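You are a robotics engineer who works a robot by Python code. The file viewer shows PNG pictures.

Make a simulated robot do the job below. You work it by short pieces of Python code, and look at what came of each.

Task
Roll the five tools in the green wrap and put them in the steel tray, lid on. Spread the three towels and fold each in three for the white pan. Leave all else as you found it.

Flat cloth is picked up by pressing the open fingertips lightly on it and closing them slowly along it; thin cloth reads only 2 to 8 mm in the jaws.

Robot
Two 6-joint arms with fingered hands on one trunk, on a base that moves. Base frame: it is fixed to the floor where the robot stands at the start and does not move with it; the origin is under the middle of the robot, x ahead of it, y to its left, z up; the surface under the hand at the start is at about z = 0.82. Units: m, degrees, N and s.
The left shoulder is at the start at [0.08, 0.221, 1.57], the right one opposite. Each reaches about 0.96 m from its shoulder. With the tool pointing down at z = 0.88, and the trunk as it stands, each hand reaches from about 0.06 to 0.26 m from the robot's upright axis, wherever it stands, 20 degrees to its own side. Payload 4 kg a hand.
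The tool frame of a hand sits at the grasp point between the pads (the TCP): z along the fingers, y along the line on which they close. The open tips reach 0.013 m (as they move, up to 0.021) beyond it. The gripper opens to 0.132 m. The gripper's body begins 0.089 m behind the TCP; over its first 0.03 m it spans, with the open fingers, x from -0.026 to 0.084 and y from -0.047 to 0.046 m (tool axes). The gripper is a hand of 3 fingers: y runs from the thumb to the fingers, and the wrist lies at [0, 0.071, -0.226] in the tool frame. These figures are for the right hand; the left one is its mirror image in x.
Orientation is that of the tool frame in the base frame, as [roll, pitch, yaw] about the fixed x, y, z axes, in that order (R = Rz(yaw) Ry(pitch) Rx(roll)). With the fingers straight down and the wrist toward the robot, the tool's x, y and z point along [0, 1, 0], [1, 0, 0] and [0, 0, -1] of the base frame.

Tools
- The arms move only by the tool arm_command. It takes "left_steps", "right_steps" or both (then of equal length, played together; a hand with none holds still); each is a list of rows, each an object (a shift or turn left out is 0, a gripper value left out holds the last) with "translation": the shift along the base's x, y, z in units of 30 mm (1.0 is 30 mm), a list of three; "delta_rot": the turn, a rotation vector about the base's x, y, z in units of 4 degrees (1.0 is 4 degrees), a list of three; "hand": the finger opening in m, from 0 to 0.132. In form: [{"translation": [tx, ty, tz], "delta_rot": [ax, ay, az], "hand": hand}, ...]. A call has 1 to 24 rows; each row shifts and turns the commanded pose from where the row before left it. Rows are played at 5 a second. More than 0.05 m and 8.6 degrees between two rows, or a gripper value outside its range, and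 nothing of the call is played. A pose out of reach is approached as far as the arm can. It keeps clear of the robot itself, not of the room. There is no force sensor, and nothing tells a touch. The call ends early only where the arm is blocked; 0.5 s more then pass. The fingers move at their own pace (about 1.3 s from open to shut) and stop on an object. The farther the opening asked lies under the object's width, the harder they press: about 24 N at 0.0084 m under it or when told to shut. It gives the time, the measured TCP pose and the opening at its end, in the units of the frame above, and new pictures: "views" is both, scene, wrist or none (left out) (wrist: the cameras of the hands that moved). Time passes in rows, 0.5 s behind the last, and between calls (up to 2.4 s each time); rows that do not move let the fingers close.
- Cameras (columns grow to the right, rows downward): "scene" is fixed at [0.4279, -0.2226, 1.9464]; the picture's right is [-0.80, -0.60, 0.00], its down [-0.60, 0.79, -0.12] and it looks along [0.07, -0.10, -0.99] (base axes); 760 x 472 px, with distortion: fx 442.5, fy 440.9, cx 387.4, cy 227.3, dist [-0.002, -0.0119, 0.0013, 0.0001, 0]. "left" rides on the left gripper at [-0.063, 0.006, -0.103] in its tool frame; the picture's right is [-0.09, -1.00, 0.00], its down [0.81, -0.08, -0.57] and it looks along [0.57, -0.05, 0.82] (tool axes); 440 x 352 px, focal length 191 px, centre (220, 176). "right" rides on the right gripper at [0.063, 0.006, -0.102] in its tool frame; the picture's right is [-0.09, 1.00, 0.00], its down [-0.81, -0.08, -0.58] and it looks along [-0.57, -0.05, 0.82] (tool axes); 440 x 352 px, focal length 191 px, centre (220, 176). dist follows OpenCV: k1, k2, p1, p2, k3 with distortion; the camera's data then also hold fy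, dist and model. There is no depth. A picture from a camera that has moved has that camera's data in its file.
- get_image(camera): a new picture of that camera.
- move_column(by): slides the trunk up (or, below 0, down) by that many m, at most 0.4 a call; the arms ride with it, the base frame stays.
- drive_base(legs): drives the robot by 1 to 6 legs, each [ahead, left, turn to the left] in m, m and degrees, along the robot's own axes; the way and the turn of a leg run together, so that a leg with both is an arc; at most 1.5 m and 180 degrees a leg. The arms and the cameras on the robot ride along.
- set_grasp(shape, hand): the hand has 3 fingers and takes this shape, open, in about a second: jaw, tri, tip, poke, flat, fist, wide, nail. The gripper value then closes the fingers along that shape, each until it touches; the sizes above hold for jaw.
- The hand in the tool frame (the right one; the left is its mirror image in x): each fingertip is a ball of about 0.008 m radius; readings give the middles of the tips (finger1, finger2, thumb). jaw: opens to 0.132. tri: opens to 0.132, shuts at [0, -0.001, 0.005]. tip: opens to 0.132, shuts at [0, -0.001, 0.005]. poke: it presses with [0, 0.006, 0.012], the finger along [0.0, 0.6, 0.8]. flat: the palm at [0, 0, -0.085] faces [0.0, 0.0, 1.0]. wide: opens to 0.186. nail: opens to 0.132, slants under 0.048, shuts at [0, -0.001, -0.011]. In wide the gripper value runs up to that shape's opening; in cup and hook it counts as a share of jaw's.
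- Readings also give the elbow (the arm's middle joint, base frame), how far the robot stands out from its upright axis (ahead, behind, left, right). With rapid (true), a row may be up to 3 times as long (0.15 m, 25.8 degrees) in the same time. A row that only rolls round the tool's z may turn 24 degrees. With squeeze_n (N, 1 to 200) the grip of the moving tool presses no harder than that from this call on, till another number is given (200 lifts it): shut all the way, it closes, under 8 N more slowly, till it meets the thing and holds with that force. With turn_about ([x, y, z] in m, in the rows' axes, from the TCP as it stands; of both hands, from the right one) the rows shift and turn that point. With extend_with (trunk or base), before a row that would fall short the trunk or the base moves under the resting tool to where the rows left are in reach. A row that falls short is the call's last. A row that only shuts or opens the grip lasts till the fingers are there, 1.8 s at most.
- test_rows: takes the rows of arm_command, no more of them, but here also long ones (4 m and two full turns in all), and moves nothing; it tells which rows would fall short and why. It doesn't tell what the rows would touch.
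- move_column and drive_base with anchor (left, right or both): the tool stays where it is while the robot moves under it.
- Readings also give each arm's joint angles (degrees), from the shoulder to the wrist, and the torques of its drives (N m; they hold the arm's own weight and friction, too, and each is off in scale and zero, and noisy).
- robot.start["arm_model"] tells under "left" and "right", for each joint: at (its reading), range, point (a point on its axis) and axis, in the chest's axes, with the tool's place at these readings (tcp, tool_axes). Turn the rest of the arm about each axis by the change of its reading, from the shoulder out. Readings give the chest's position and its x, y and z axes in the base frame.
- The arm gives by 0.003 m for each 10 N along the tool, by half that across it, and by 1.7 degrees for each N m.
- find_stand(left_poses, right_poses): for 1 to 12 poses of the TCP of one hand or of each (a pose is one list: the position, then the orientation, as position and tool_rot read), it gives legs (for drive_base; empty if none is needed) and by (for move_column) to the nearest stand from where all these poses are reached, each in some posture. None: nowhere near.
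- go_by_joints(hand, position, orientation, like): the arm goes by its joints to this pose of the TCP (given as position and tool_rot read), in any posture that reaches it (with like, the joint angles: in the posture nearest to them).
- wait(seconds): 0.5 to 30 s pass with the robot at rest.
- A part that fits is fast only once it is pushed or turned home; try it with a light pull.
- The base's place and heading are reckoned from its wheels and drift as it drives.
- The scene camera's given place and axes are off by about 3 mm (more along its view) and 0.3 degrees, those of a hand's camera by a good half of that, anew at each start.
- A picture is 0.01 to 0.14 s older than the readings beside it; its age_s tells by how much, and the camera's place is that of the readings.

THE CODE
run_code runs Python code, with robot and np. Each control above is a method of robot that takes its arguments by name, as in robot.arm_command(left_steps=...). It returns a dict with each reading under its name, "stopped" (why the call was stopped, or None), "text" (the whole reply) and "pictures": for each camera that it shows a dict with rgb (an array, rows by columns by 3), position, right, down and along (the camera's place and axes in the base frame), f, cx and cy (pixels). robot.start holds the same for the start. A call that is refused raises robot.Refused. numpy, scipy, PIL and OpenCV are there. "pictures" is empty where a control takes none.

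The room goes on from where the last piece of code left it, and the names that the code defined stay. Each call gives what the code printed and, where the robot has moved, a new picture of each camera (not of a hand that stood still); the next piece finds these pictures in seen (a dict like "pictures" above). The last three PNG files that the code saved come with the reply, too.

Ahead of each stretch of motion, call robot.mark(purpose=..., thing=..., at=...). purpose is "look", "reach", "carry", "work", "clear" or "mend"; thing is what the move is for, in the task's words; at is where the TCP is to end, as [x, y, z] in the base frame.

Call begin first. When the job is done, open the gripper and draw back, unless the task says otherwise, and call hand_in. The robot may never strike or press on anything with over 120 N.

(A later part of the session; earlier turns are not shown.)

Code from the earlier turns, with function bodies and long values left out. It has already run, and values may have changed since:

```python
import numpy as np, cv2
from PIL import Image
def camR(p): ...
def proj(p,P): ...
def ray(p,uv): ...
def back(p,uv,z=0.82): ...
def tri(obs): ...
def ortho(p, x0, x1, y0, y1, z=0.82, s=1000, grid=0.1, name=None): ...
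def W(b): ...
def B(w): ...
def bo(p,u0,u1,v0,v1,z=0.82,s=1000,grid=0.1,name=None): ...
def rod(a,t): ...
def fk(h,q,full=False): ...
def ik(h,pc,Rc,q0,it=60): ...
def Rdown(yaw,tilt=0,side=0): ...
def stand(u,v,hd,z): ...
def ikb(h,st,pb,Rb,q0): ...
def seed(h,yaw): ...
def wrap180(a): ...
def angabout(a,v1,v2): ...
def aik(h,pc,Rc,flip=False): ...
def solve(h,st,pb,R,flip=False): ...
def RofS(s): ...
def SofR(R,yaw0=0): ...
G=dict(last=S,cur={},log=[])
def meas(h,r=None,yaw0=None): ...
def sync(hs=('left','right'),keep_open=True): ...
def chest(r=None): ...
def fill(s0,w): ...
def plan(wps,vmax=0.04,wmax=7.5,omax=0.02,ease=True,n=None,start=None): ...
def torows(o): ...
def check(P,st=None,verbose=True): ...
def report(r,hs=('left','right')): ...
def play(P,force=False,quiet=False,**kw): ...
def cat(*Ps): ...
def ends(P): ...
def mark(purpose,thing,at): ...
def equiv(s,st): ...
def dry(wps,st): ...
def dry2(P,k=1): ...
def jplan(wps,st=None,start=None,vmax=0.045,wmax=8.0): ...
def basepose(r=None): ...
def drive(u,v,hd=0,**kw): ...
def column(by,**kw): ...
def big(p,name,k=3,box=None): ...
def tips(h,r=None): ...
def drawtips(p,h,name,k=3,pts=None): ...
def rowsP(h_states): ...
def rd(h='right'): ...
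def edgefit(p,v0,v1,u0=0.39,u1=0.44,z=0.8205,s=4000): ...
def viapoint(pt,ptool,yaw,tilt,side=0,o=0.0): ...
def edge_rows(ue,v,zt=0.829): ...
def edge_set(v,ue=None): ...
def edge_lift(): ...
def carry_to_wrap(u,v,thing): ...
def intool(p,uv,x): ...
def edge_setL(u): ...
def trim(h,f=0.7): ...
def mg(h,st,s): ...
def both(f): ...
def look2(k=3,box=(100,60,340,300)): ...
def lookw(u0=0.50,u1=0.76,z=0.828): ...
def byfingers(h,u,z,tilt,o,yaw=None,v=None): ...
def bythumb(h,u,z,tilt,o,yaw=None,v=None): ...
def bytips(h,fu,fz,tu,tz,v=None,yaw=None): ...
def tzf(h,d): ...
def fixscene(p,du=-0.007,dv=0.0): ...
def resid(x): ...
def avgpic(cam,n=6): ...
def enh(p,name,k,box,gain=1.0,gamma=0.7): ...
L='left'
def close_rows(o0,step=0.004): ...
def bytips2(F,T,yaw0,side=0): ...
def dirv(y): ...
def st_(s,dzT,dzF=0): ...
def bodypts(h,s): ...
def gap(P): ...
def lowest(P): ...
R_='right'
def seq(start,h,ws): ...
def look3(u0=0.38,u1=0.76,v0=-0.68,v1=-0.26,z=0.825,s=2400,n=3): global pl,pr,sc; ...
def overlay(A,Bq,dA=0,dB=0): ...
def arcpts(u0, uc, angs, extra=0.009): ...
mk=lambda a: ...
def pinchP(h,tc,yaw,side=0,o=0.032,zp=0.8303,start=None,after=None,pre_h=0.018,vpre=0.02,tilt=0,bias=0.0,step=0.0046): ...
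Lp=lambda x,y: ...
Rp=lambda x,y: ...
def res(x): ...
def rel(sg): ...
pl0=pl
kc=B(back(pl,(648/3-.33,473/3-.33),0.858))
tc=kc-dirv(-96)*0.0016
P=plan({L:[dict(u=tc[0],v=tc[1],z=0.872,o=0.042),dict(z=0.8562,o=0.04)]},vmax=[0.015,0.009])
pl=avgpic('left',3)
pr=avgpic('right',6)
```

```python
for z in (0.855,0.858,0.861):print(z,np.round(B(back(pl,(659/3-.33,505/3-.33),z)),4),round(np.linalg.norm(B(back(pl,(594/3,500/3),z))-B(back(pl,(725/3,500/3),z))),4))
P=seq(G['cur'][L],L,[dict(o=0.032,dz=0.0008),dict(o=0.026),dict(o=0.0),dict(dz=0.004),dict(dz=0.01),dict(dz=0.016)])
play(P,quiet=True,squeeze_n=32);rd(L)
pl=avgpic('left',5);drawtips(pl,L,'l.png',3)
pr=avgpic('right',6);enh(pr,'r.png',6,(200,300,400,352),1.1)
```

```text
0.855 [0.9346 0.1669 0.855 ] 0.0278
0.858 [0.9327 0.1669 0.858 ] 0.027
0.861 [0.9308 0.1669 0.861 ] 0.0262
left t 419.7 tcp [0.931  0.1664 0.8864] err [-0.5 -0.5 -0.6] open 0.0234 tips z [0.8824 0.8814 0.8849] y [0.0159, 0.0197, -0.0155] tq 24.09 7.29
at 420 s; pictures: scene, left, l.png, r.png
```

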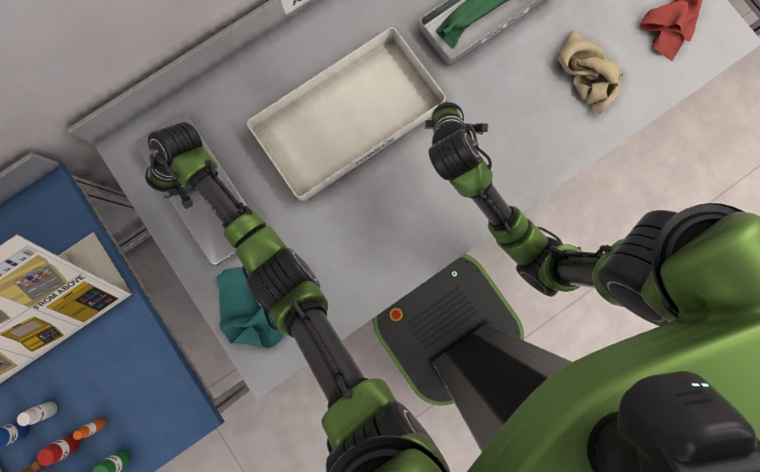

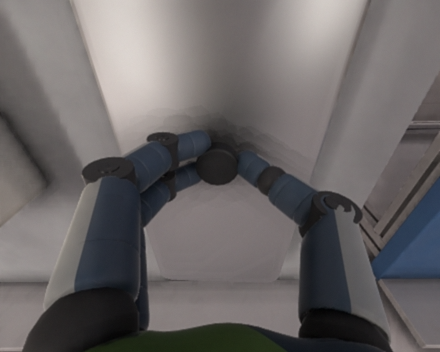

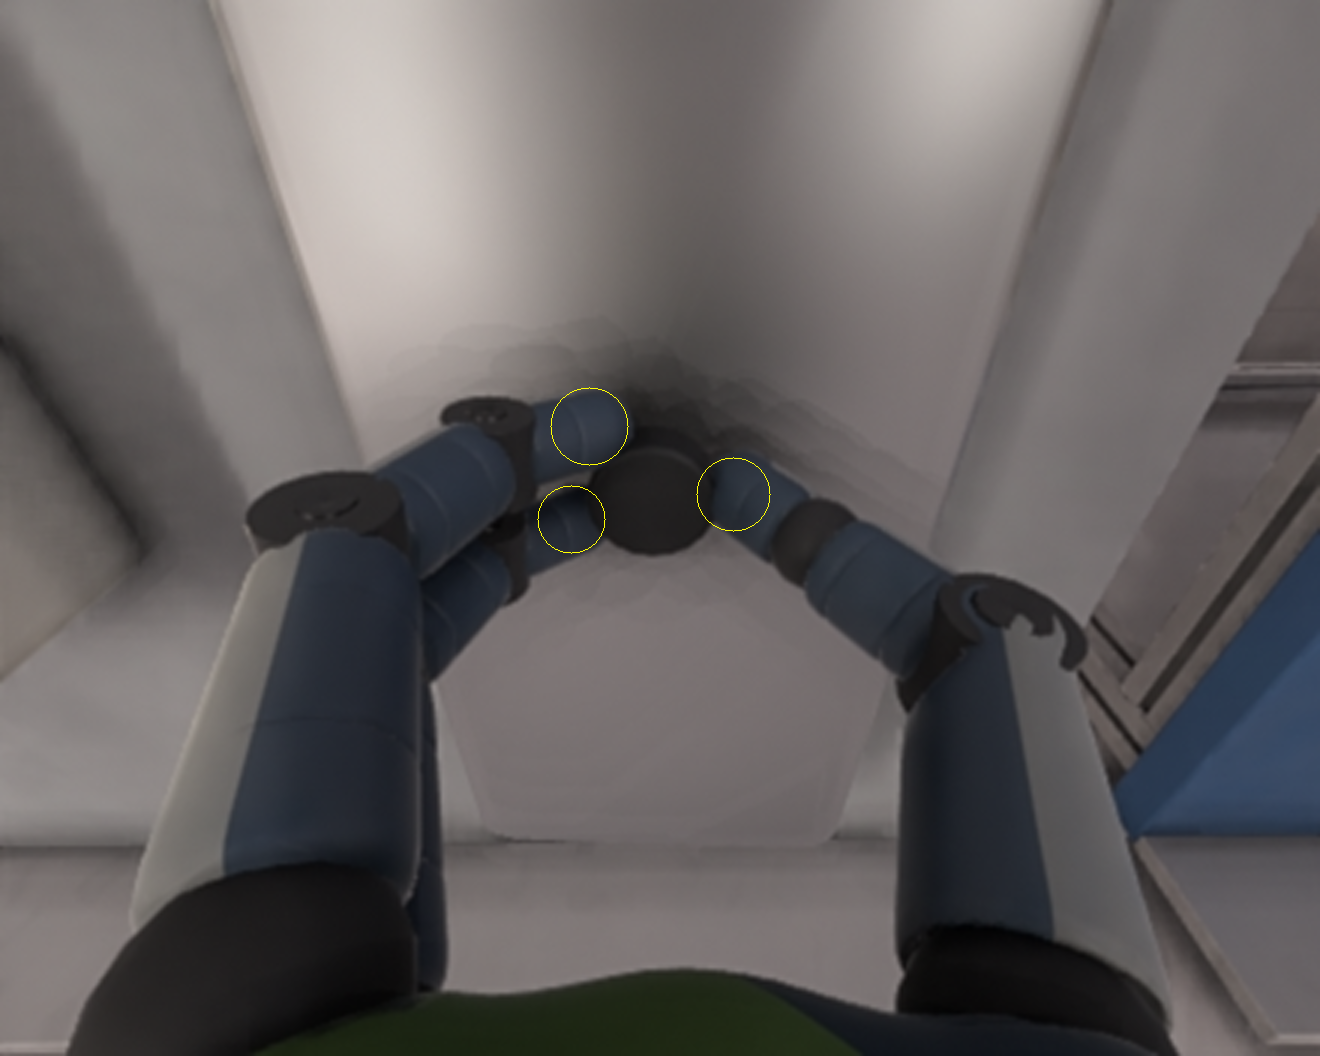

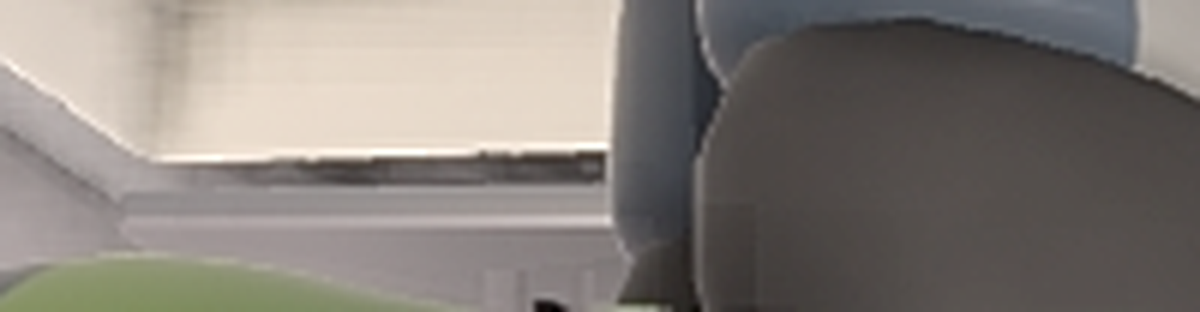

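```python
mark('carry','lid',[0.921,-0.722,0.895])
P=plan({L:[dict(z=0.945,v=0.15,u=0.925,yaw=-100),dict(z=0.955,v=0.0,u=0.915,yaw=-135),dict(z=0.955,v=-0.19,u=0.918,yaw=-181)]},vmax=[0.022,0.03,0.03],wmax=6.5)
m=check(P);t=dry2(P);print(t[:200],gap(P))
if m>0 and 'every row' in t:
    play(P,quiet=True);rd(L)
    drive(0.2,-0.68,-0.3);rd(L);rd()
    look3(0.75,1.05,-0.95,-0.48,z=0.865,s=2000)
```

```text
left rows 17 margin 13 at 17 max joint step 5 end q [-22, 42, 68, -14, -73, -159]
every row is in reach (np.float64(0.162), 17)
left t 424.7 tcp [ 0.9202 -0.1906  0.9539] err [ 2.2 -0.6 -1.1] open 0.0223 tips z [0.9498 0.9489 0.9512] y [0.0159, 0.0197, -0.0166] tq 22.99 8.27
base [ 0.201 -0.68  -0.109] stopped None t 428.2
left t 428.2 tcp [ 0.9183 -0.6955  0.956 ] err [0. 0. 0.] open 0.022 tips z [0.952  0.9525 0.9533] y [0.0159, 0.0186, -0.0166] tq 23.16 8.36
right t 428.2 tcp [ 0.6909 -0.8971  0.9357] err [0. 0. 0.] open 0.0317 tips z [0.9257 0.9255 0.9375] y [0.0233, 0.0229, -0.0237] tq 6.09 7.26
at 428 s; pictures: scene, right, left, lr.png, o0.png
```

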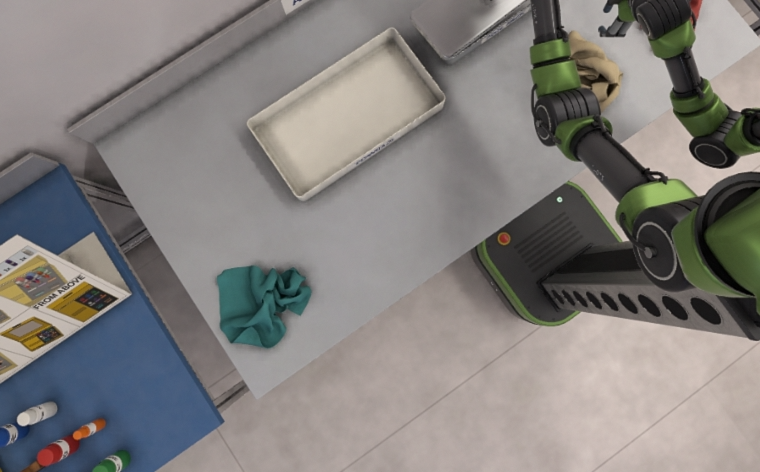

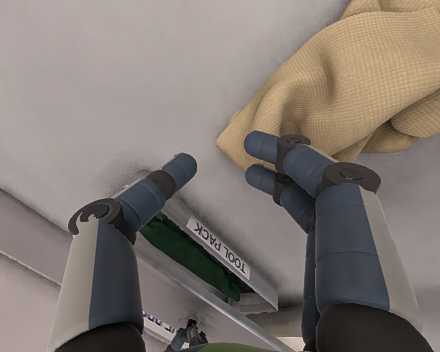

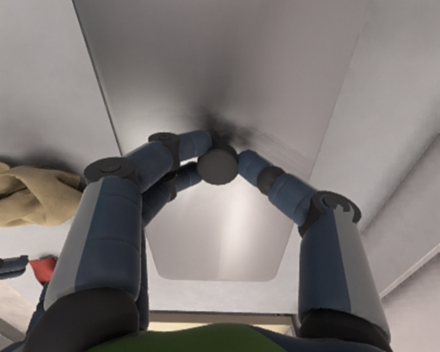

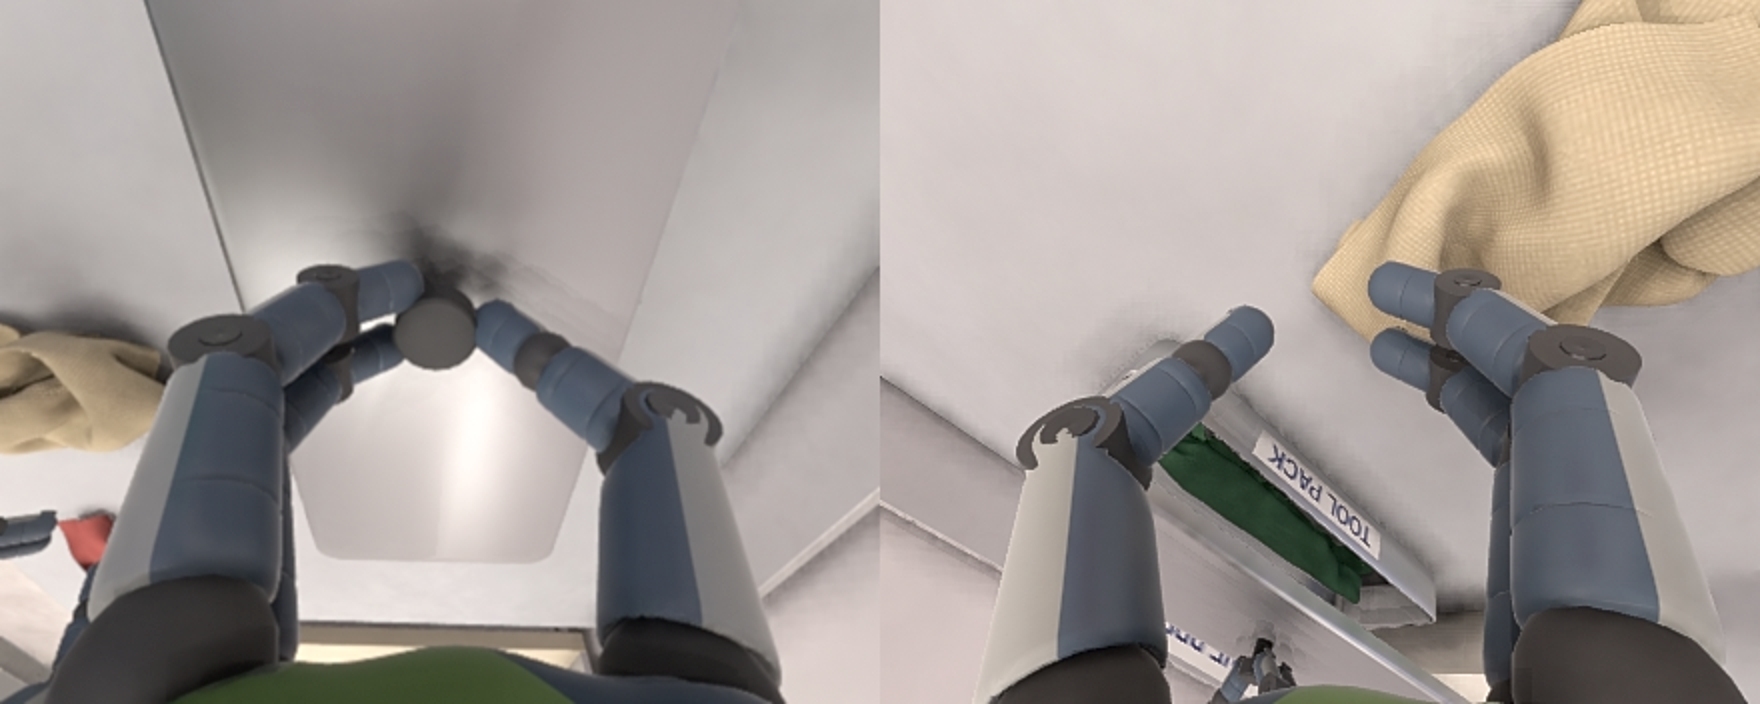

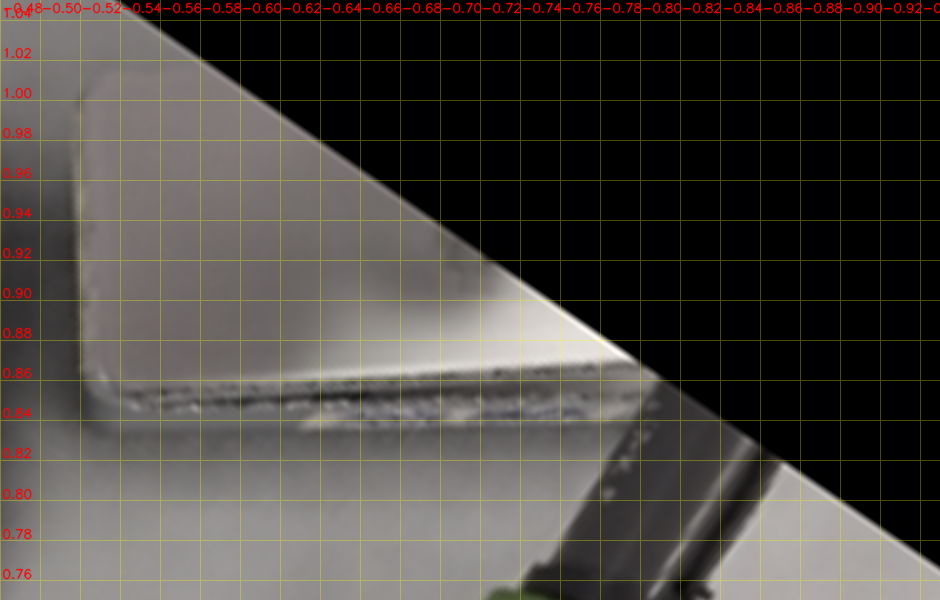

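```python
P=plan({L:[dict(u=0.921,v=-0.719,z=0.925,yaw=-184,tilt=0,side=0),dict(v=-0.722,z=0.909,yaw=-184.4)],R_:[dict(u=0.72,v=-0.93,z=0.925,yaw=128,tilt=22,o=0.06),dict(u=0.725,v=-0.935,z=0.92,yaw=125,tilt=24,o=0.07)]},vmax=[0.015,0.01],wmax=5)
P={L:P[L]}
check(P);play(P,quiet=True);rd(L);print(np.round(meas(L),4))
look3(0.75,1.05,-0.95,-0.48,z=0.865,s=2000,n=8)
Image.fromarray(np.vstack([bo(p,0.80,1.02,-0.96,-0.48,z=z,s=2400,grid=0.02) for p,z in ((pl,0.885),(pr,0.865))])).save('o1.png')
enh(pr,'r.png',6,(100,150,320,345),1.1)
```

```text
left rows 7 margin 13 at 2 max joint step 2 end q [-24, 43, 59, -14, -64, -159]
left t 430.1 tcp [ 0.9199 -0.7215  0.9101] err [-1.1  0.5  1.1] open 0.022 tips z [0.9062 0.9066 0.9074] y [0.0159, 0.0186, -0.0166] tq 23.26 7.79
[   0.9199   -0.7215    0.9101 -184.209    -0.1      -0.2       0.022 ]
at 430 s; pictures: scene, left, o0.png, o1.png, r.png
```

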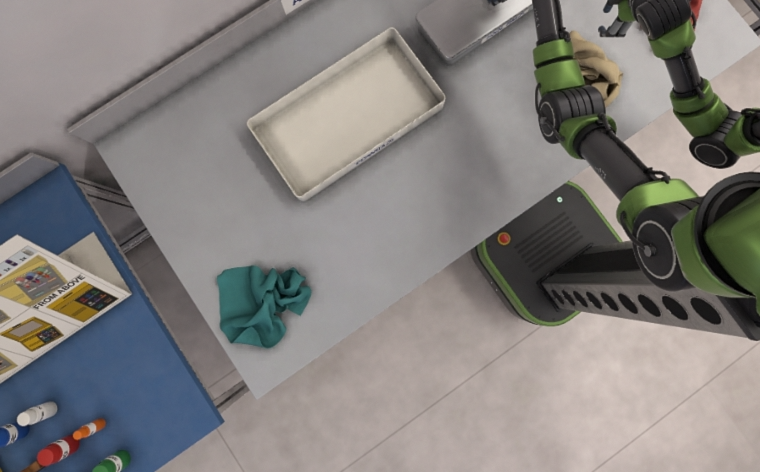

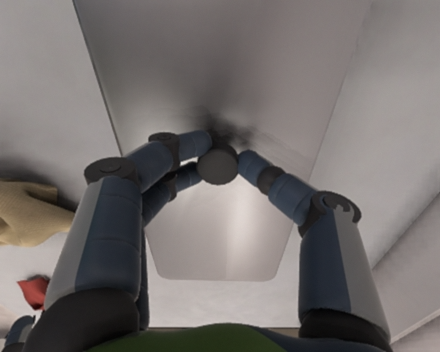

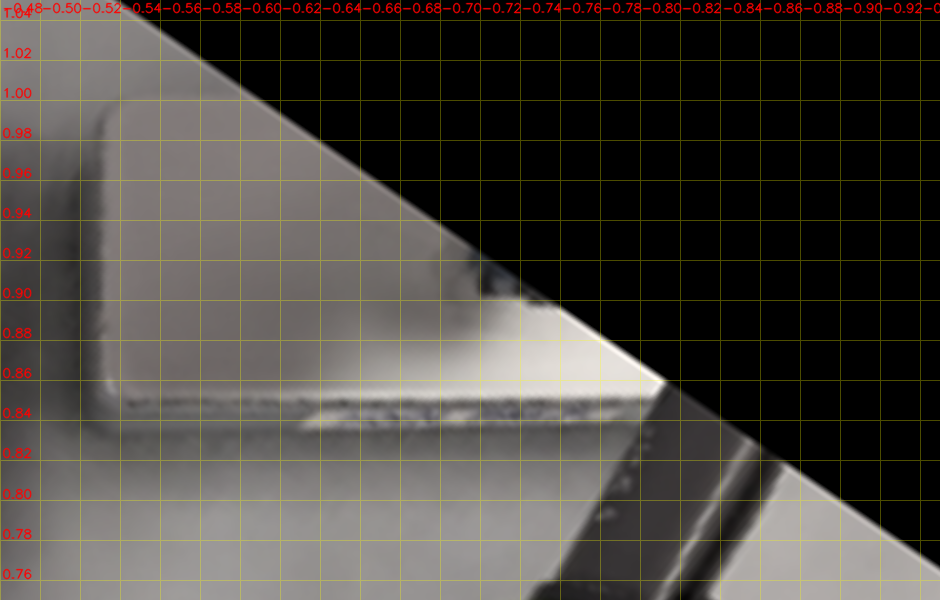

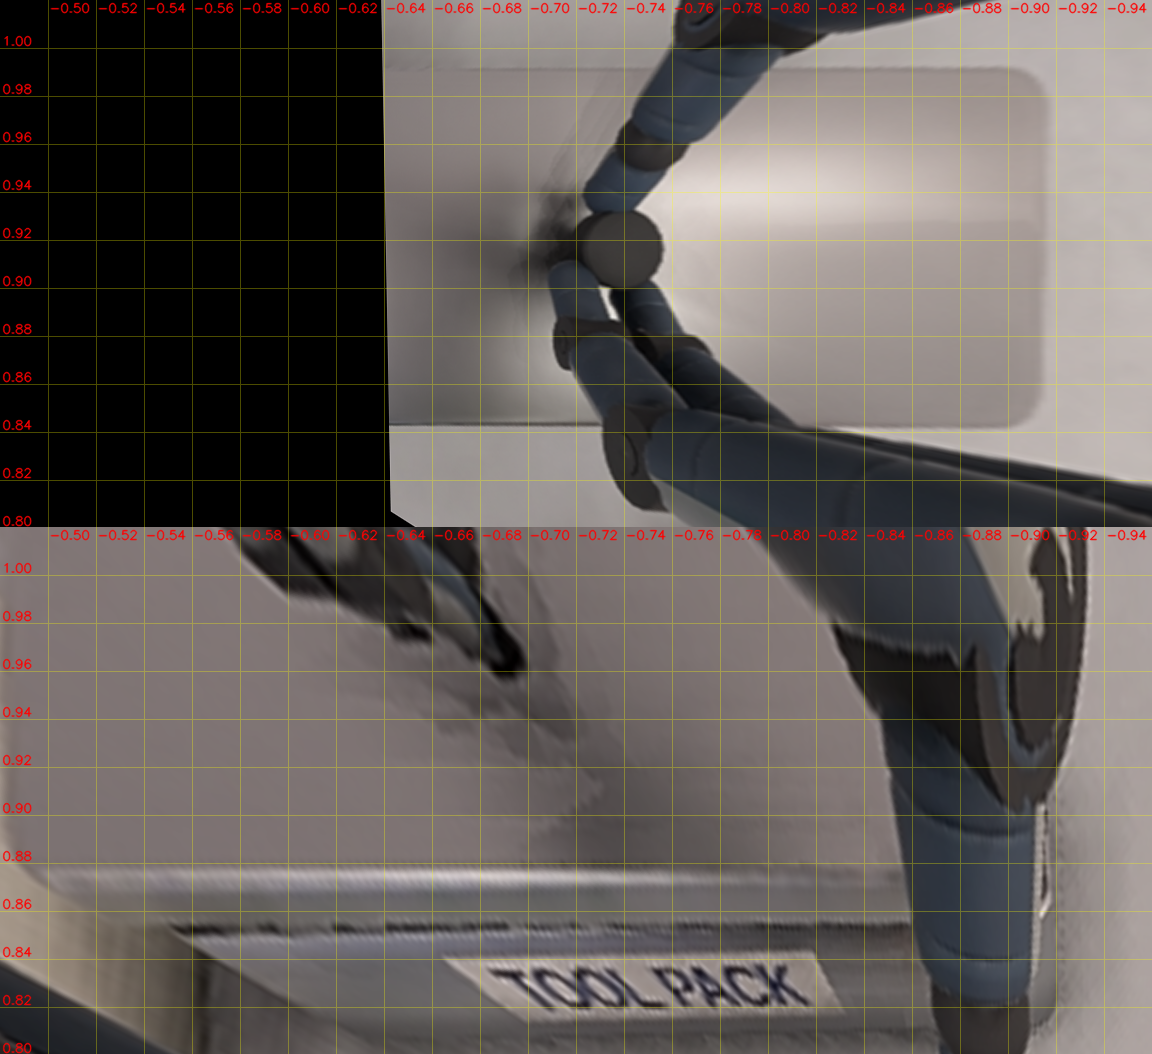

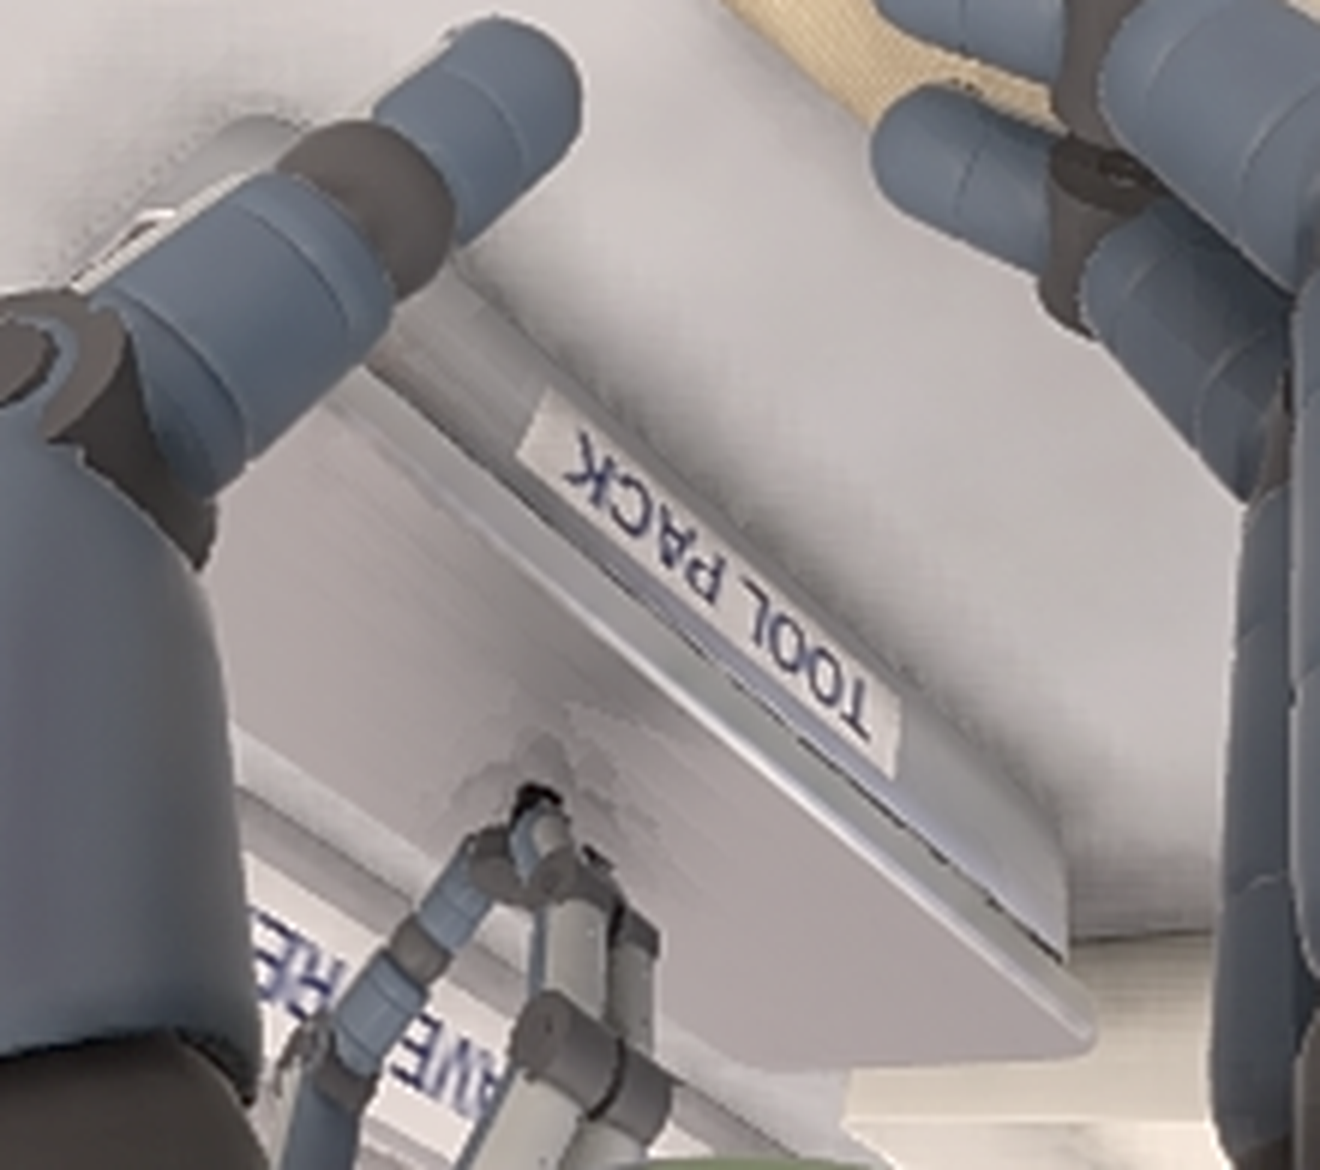

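```python
import time
print(G['cur'])
print(meas(L), meas(R_))
look3(0.75,1.08,-1.0,-0.45,0.865,2000,4)
import inspect
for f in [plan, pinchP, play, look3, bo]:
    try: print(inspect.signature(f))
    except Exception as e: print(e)
```

```text
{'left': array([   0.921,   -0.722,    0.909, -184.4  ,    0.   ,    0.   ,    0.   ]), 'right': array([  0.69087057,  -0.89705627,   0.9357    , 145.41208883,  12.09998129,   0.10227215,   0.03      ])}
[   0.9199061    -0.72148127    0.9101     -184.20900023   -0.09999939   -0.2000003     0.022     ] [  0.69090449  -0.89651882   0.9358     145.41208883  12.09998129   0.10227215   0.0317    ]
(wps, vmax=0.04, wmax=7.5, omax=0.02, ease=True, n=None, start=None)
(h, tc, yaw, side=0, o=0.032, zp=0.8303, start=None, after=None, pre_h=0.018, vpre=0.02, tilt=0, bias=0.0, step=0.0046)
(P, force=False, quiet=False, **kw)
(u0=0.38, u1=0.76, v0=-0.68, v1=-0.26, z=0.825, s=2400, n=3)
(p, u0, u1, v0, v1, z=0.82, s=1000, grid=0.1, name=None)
at 430 s; pictures: lr.png, o0.png
```

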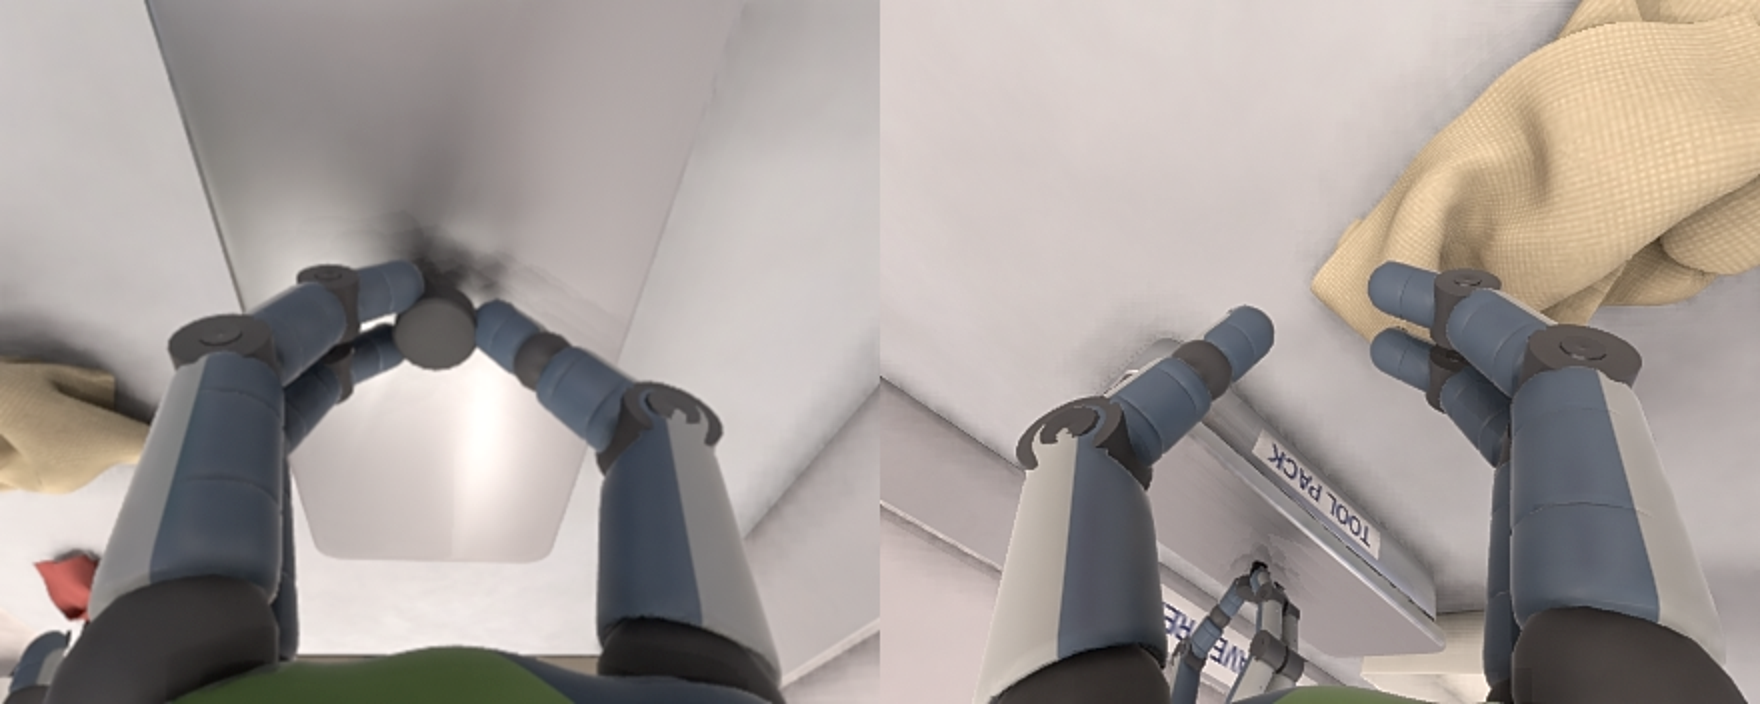

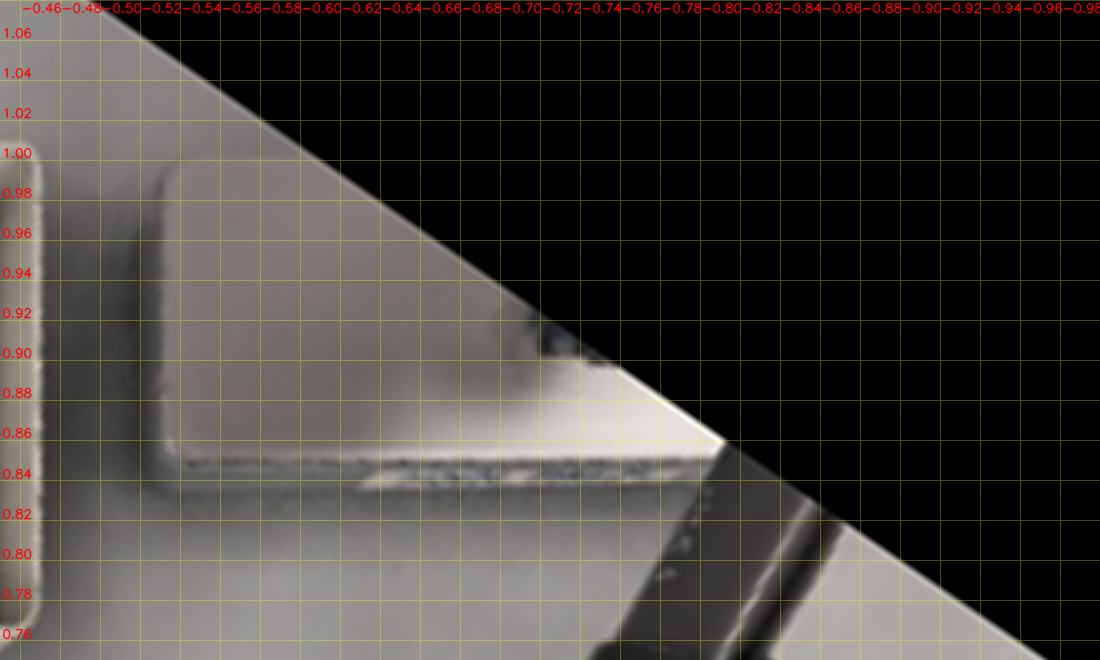

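```python
import cv2
from PIL import Image
prr=avgpic('right',8)
img=np.array(prr['rgb']).astype(np.float32)
crop=img[160:340,100:300]
crop=cv2.resize(crop,None,fx=6,fy=6,interpolation=cv2.INTER_CUBIC)
crop=np.clip((crop-60)*1.7,0,255).astype(np.uint8)
Image.fromarray(crop[::-1,::-1]).save('c.png')
```

```text
at 430 s; pictures: c.png
```

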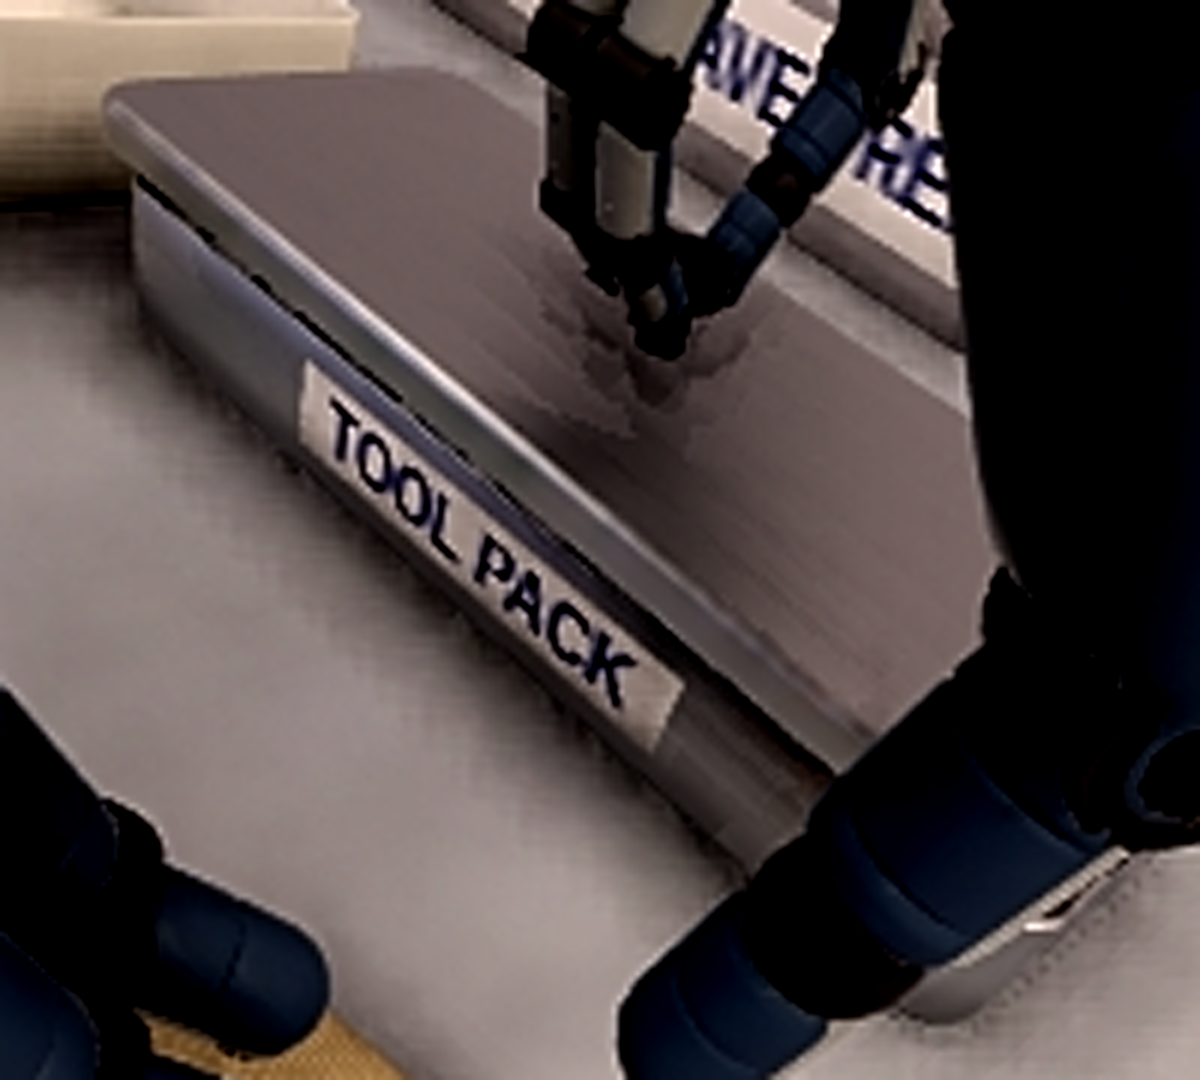

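```python
mark('carry','lid of the steel tray',[0.9235,-0.722,0.893])
P=plan({L:[[0.9235,-0.722,0.9035,-183.1,0,0,0.0],[0.9235,-0.722,0.893,-183.1,0,0,0.0]]},vmax=0.004,wmax=1.0)
print(len(P[L]) if isinstance(P,dict) else len(P))
play(P,quiet=True)
print(meas(L))
look3(0.75,1.08,-1.0,-0.45,0.865,2000,4)
prr=avgpic('right',8)
img=np.array(prr['rgb']).astype(np.float32)
crop=img[160:340,100:300]
crop=cv2.resize(crop,None,fx=6,fy=6,interpolation=cv2.INTER_CUBIC)
crop=np.clip((crop-30)*1.5,0,255).astype(np.uint8)
Image.fromarray(crop[::-1,::-1]).save('c.png')
```

```text
7
[   0.92291225   -0.72101974    0.8965     -183.2093493     0.           -0.1           0.0219    ]
at 432 s; pictures: scene, left, lr.png, o0.png, c.png
```

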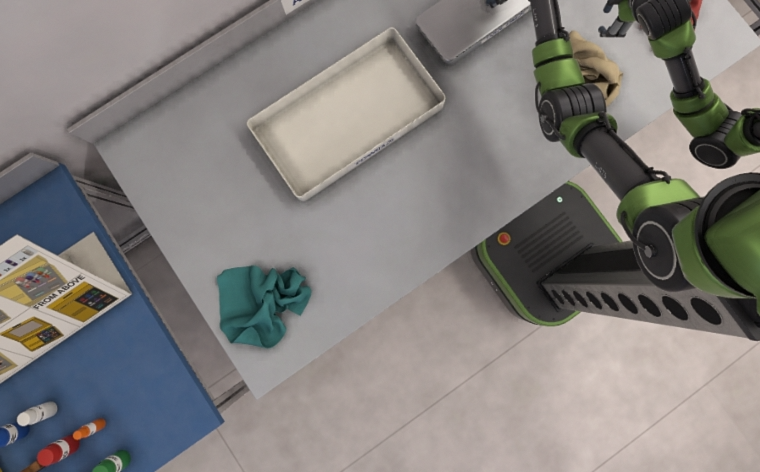

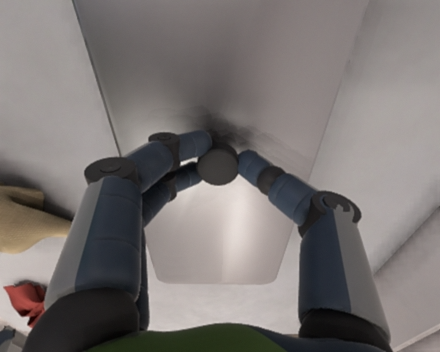

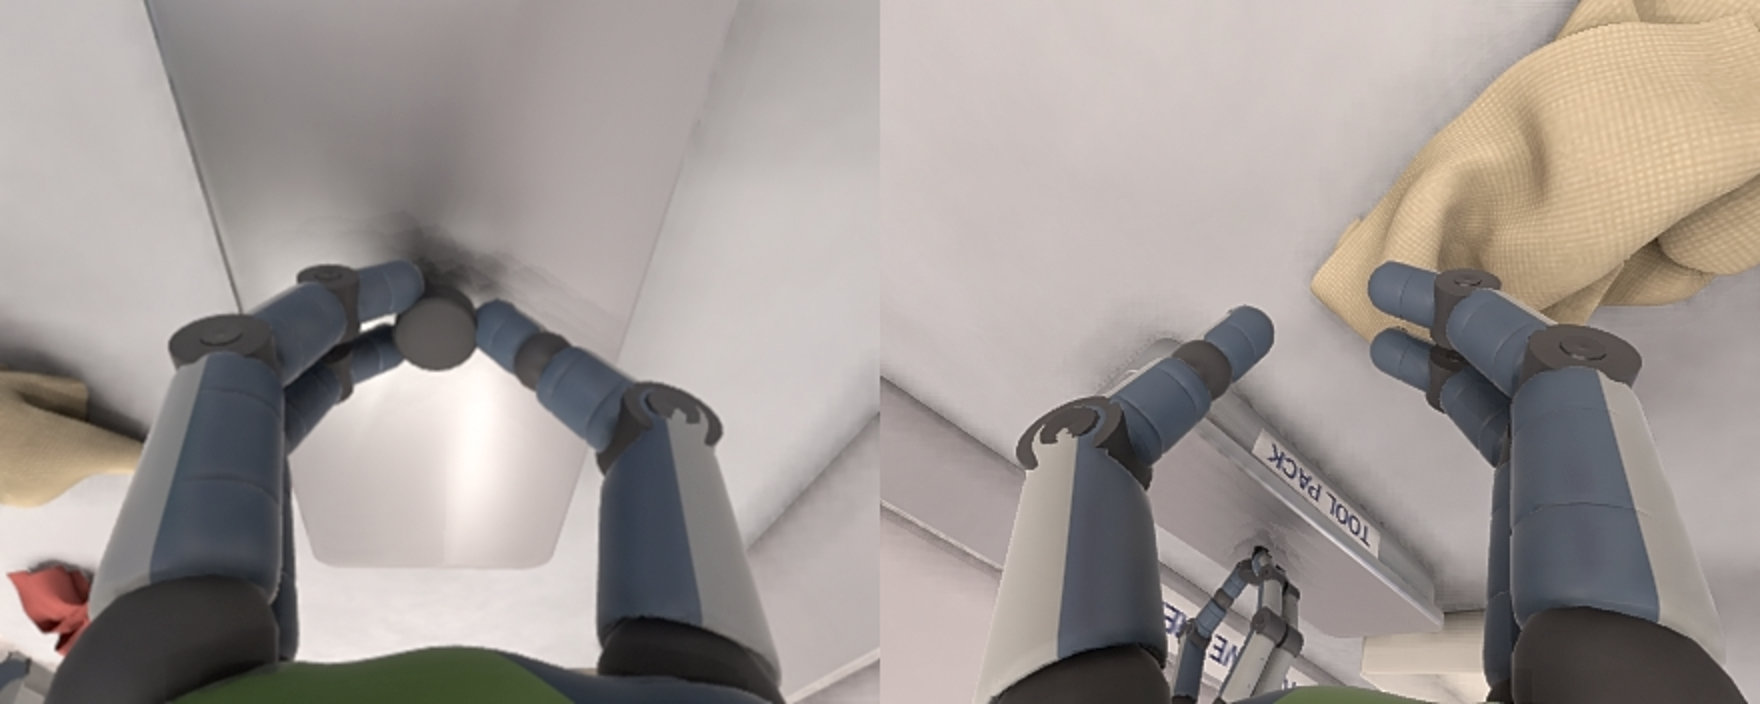

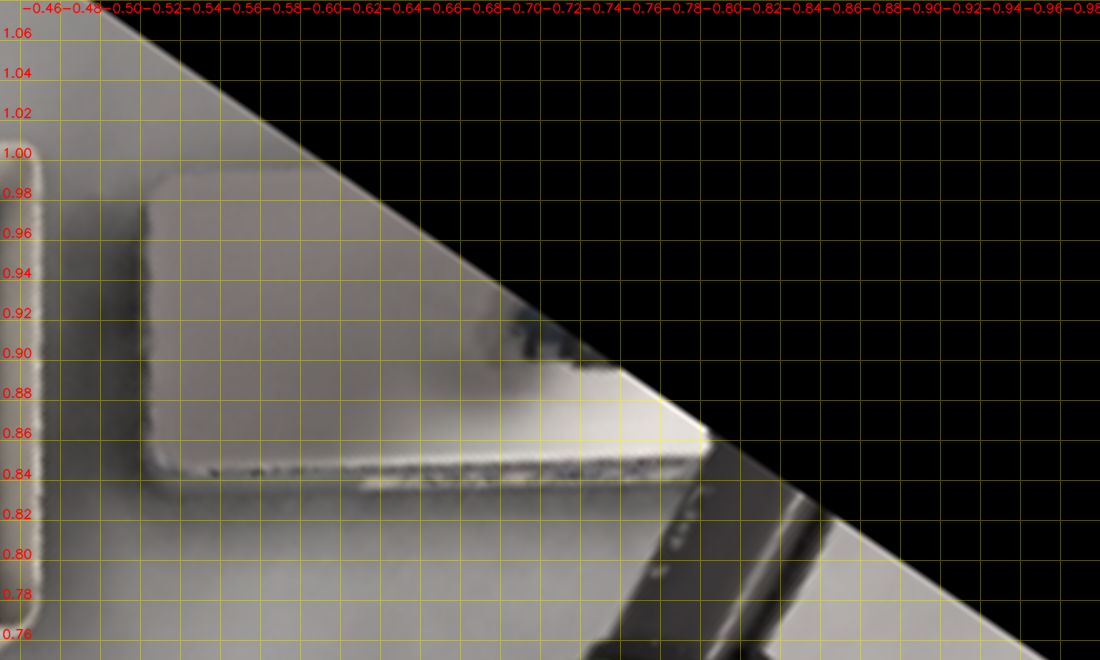

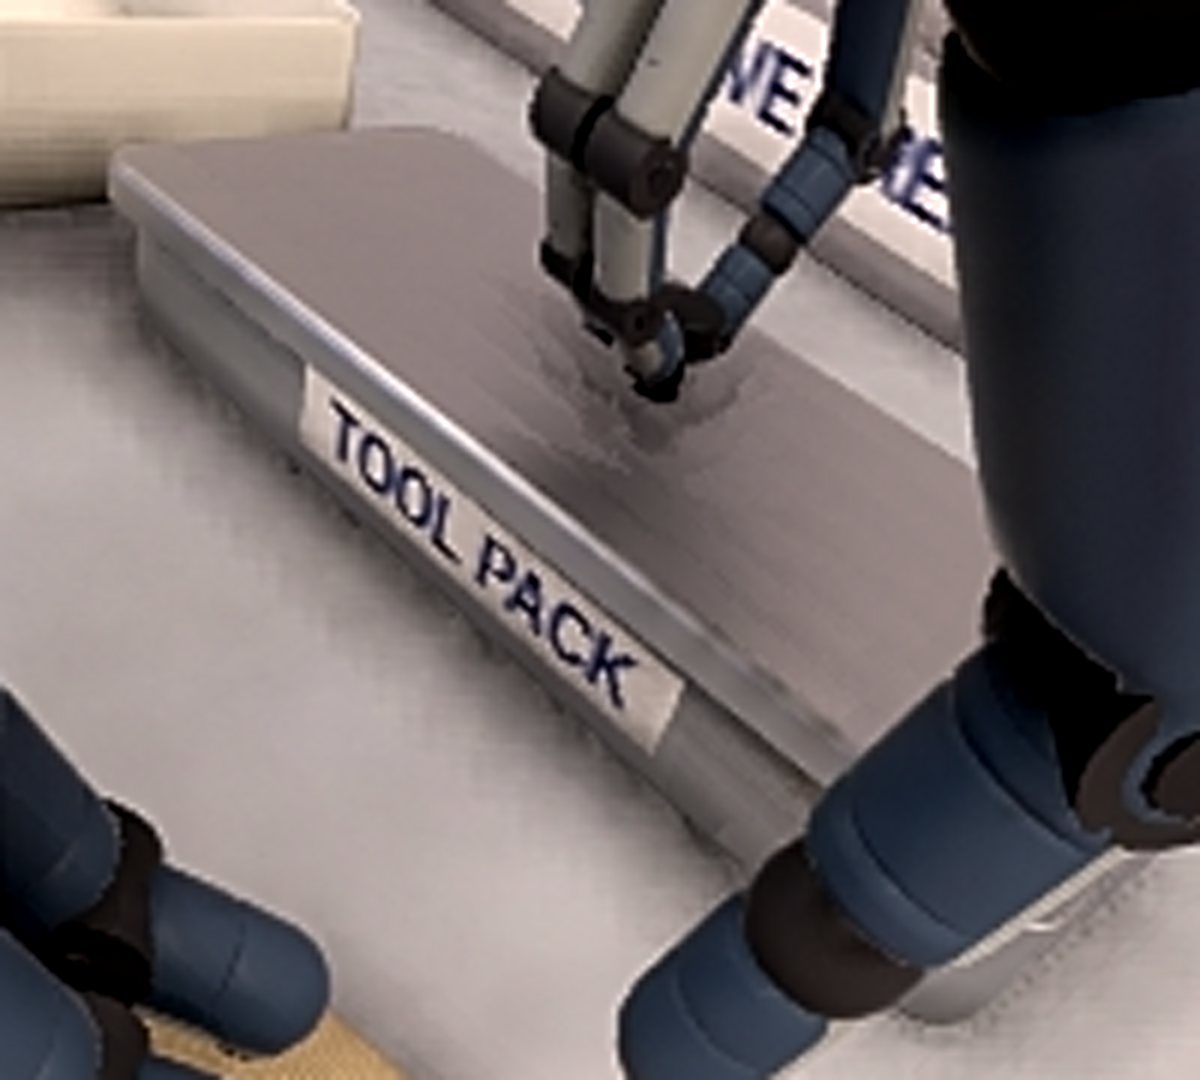

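```python
def cpx(x,y): # from flipped c.png to raw px
    return np.array([100+(1200-x)/6-0.5,160+(1080-y)/6-0.5])
def hitu(p,uv,u):
    o=B(np.array(p['position'])); d=B(ray(p,uv)[1]) if isinstance(ray(p,uv),tuple) else B(ray(p,uv))
    d=np.ravel(d)
    t=(u-o[0])/d[0]; return o+t*d
for nm,xy,u in [('lid top L',(125,175),0.847),('lid skirt L',(140,225),0.847),('lid top mid',(500,470),0.85),('lid skirt mid',(500,520),0.85),('lid top R',(850,742),0.853),('lid skirt R',(830,780),0.853),('lid left sil',(108,185),0.853),('tray left sil',(138,260),0.858),('tray bottom',(300,455),0.853),('tray bottom R',(740,860),0.856)]:
    print(nm,np.round(hitu(prr,cpx(*xy),u),4))
print(B(np.array(prr['position'])))
```

```text
lid top L [ 0.847  -0.5522  0.8684]
lid skirt L [ 0.847  -0.5609  0.8575]
lid top mid [ 0.85   -0.7368  0.8736]
lid skirt mid [ 0.85   -0.7411  0.8615]
lid top R [ 0.853  -0.8576  0.877 ]
lid skirt R [ 0.853  -0.8584  0.8656]
lid left sil [ 0.853  -0.5301  0.8561]
tray left sil [ 0.858  -0.5401  0.8363]
tray bottom [ 0.853  -0.6479  0.8261]
tray bottom R [ 0.856  -0.8481  0.825 ]
[ 0.63247309 -0.93171914  1.0346    ]
at 432 s; pictures: none, as the robot has not moved
```

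```python
mark('carry','lid of the steel tray',[0.9235,-0.727,0.890])
P=plan({L:[[0.9235,-0.727,0.8958,-183.1,0,0,0.0],[0.9235,-0.727,0.890,-183.1,0,0,0.0]]},vmax=0.0025,wmax=1.0)
play(P,quiet=True)
print(meas(L))
def shot():
    global prr
    prr=avgpic('right',8)
    img=np.array(prr['rgb']).astype(np.float32)
    crop=img[160:340,100:300]
    crop=cv2.resize(crop,None,fx=6,fy=6,interpolation=cv2.INTER_CUBIC)
    crop=np.clip((crop-30)*1.5,0,255).astype(np.uint8)
    Image.fromarray(crop[::-1,::-1]).save('c.png')
look3(0.75,1.08,-1.0,-0.45,0.865,2000,4); shot()
```

```text
[   0.9235557    -0.72586082    0.8966     -183.20952383    0.09999985   -0.10000015    0.022     ]
at 433 s; pictures: scene, left, lr.png, o0.png, c.png
```

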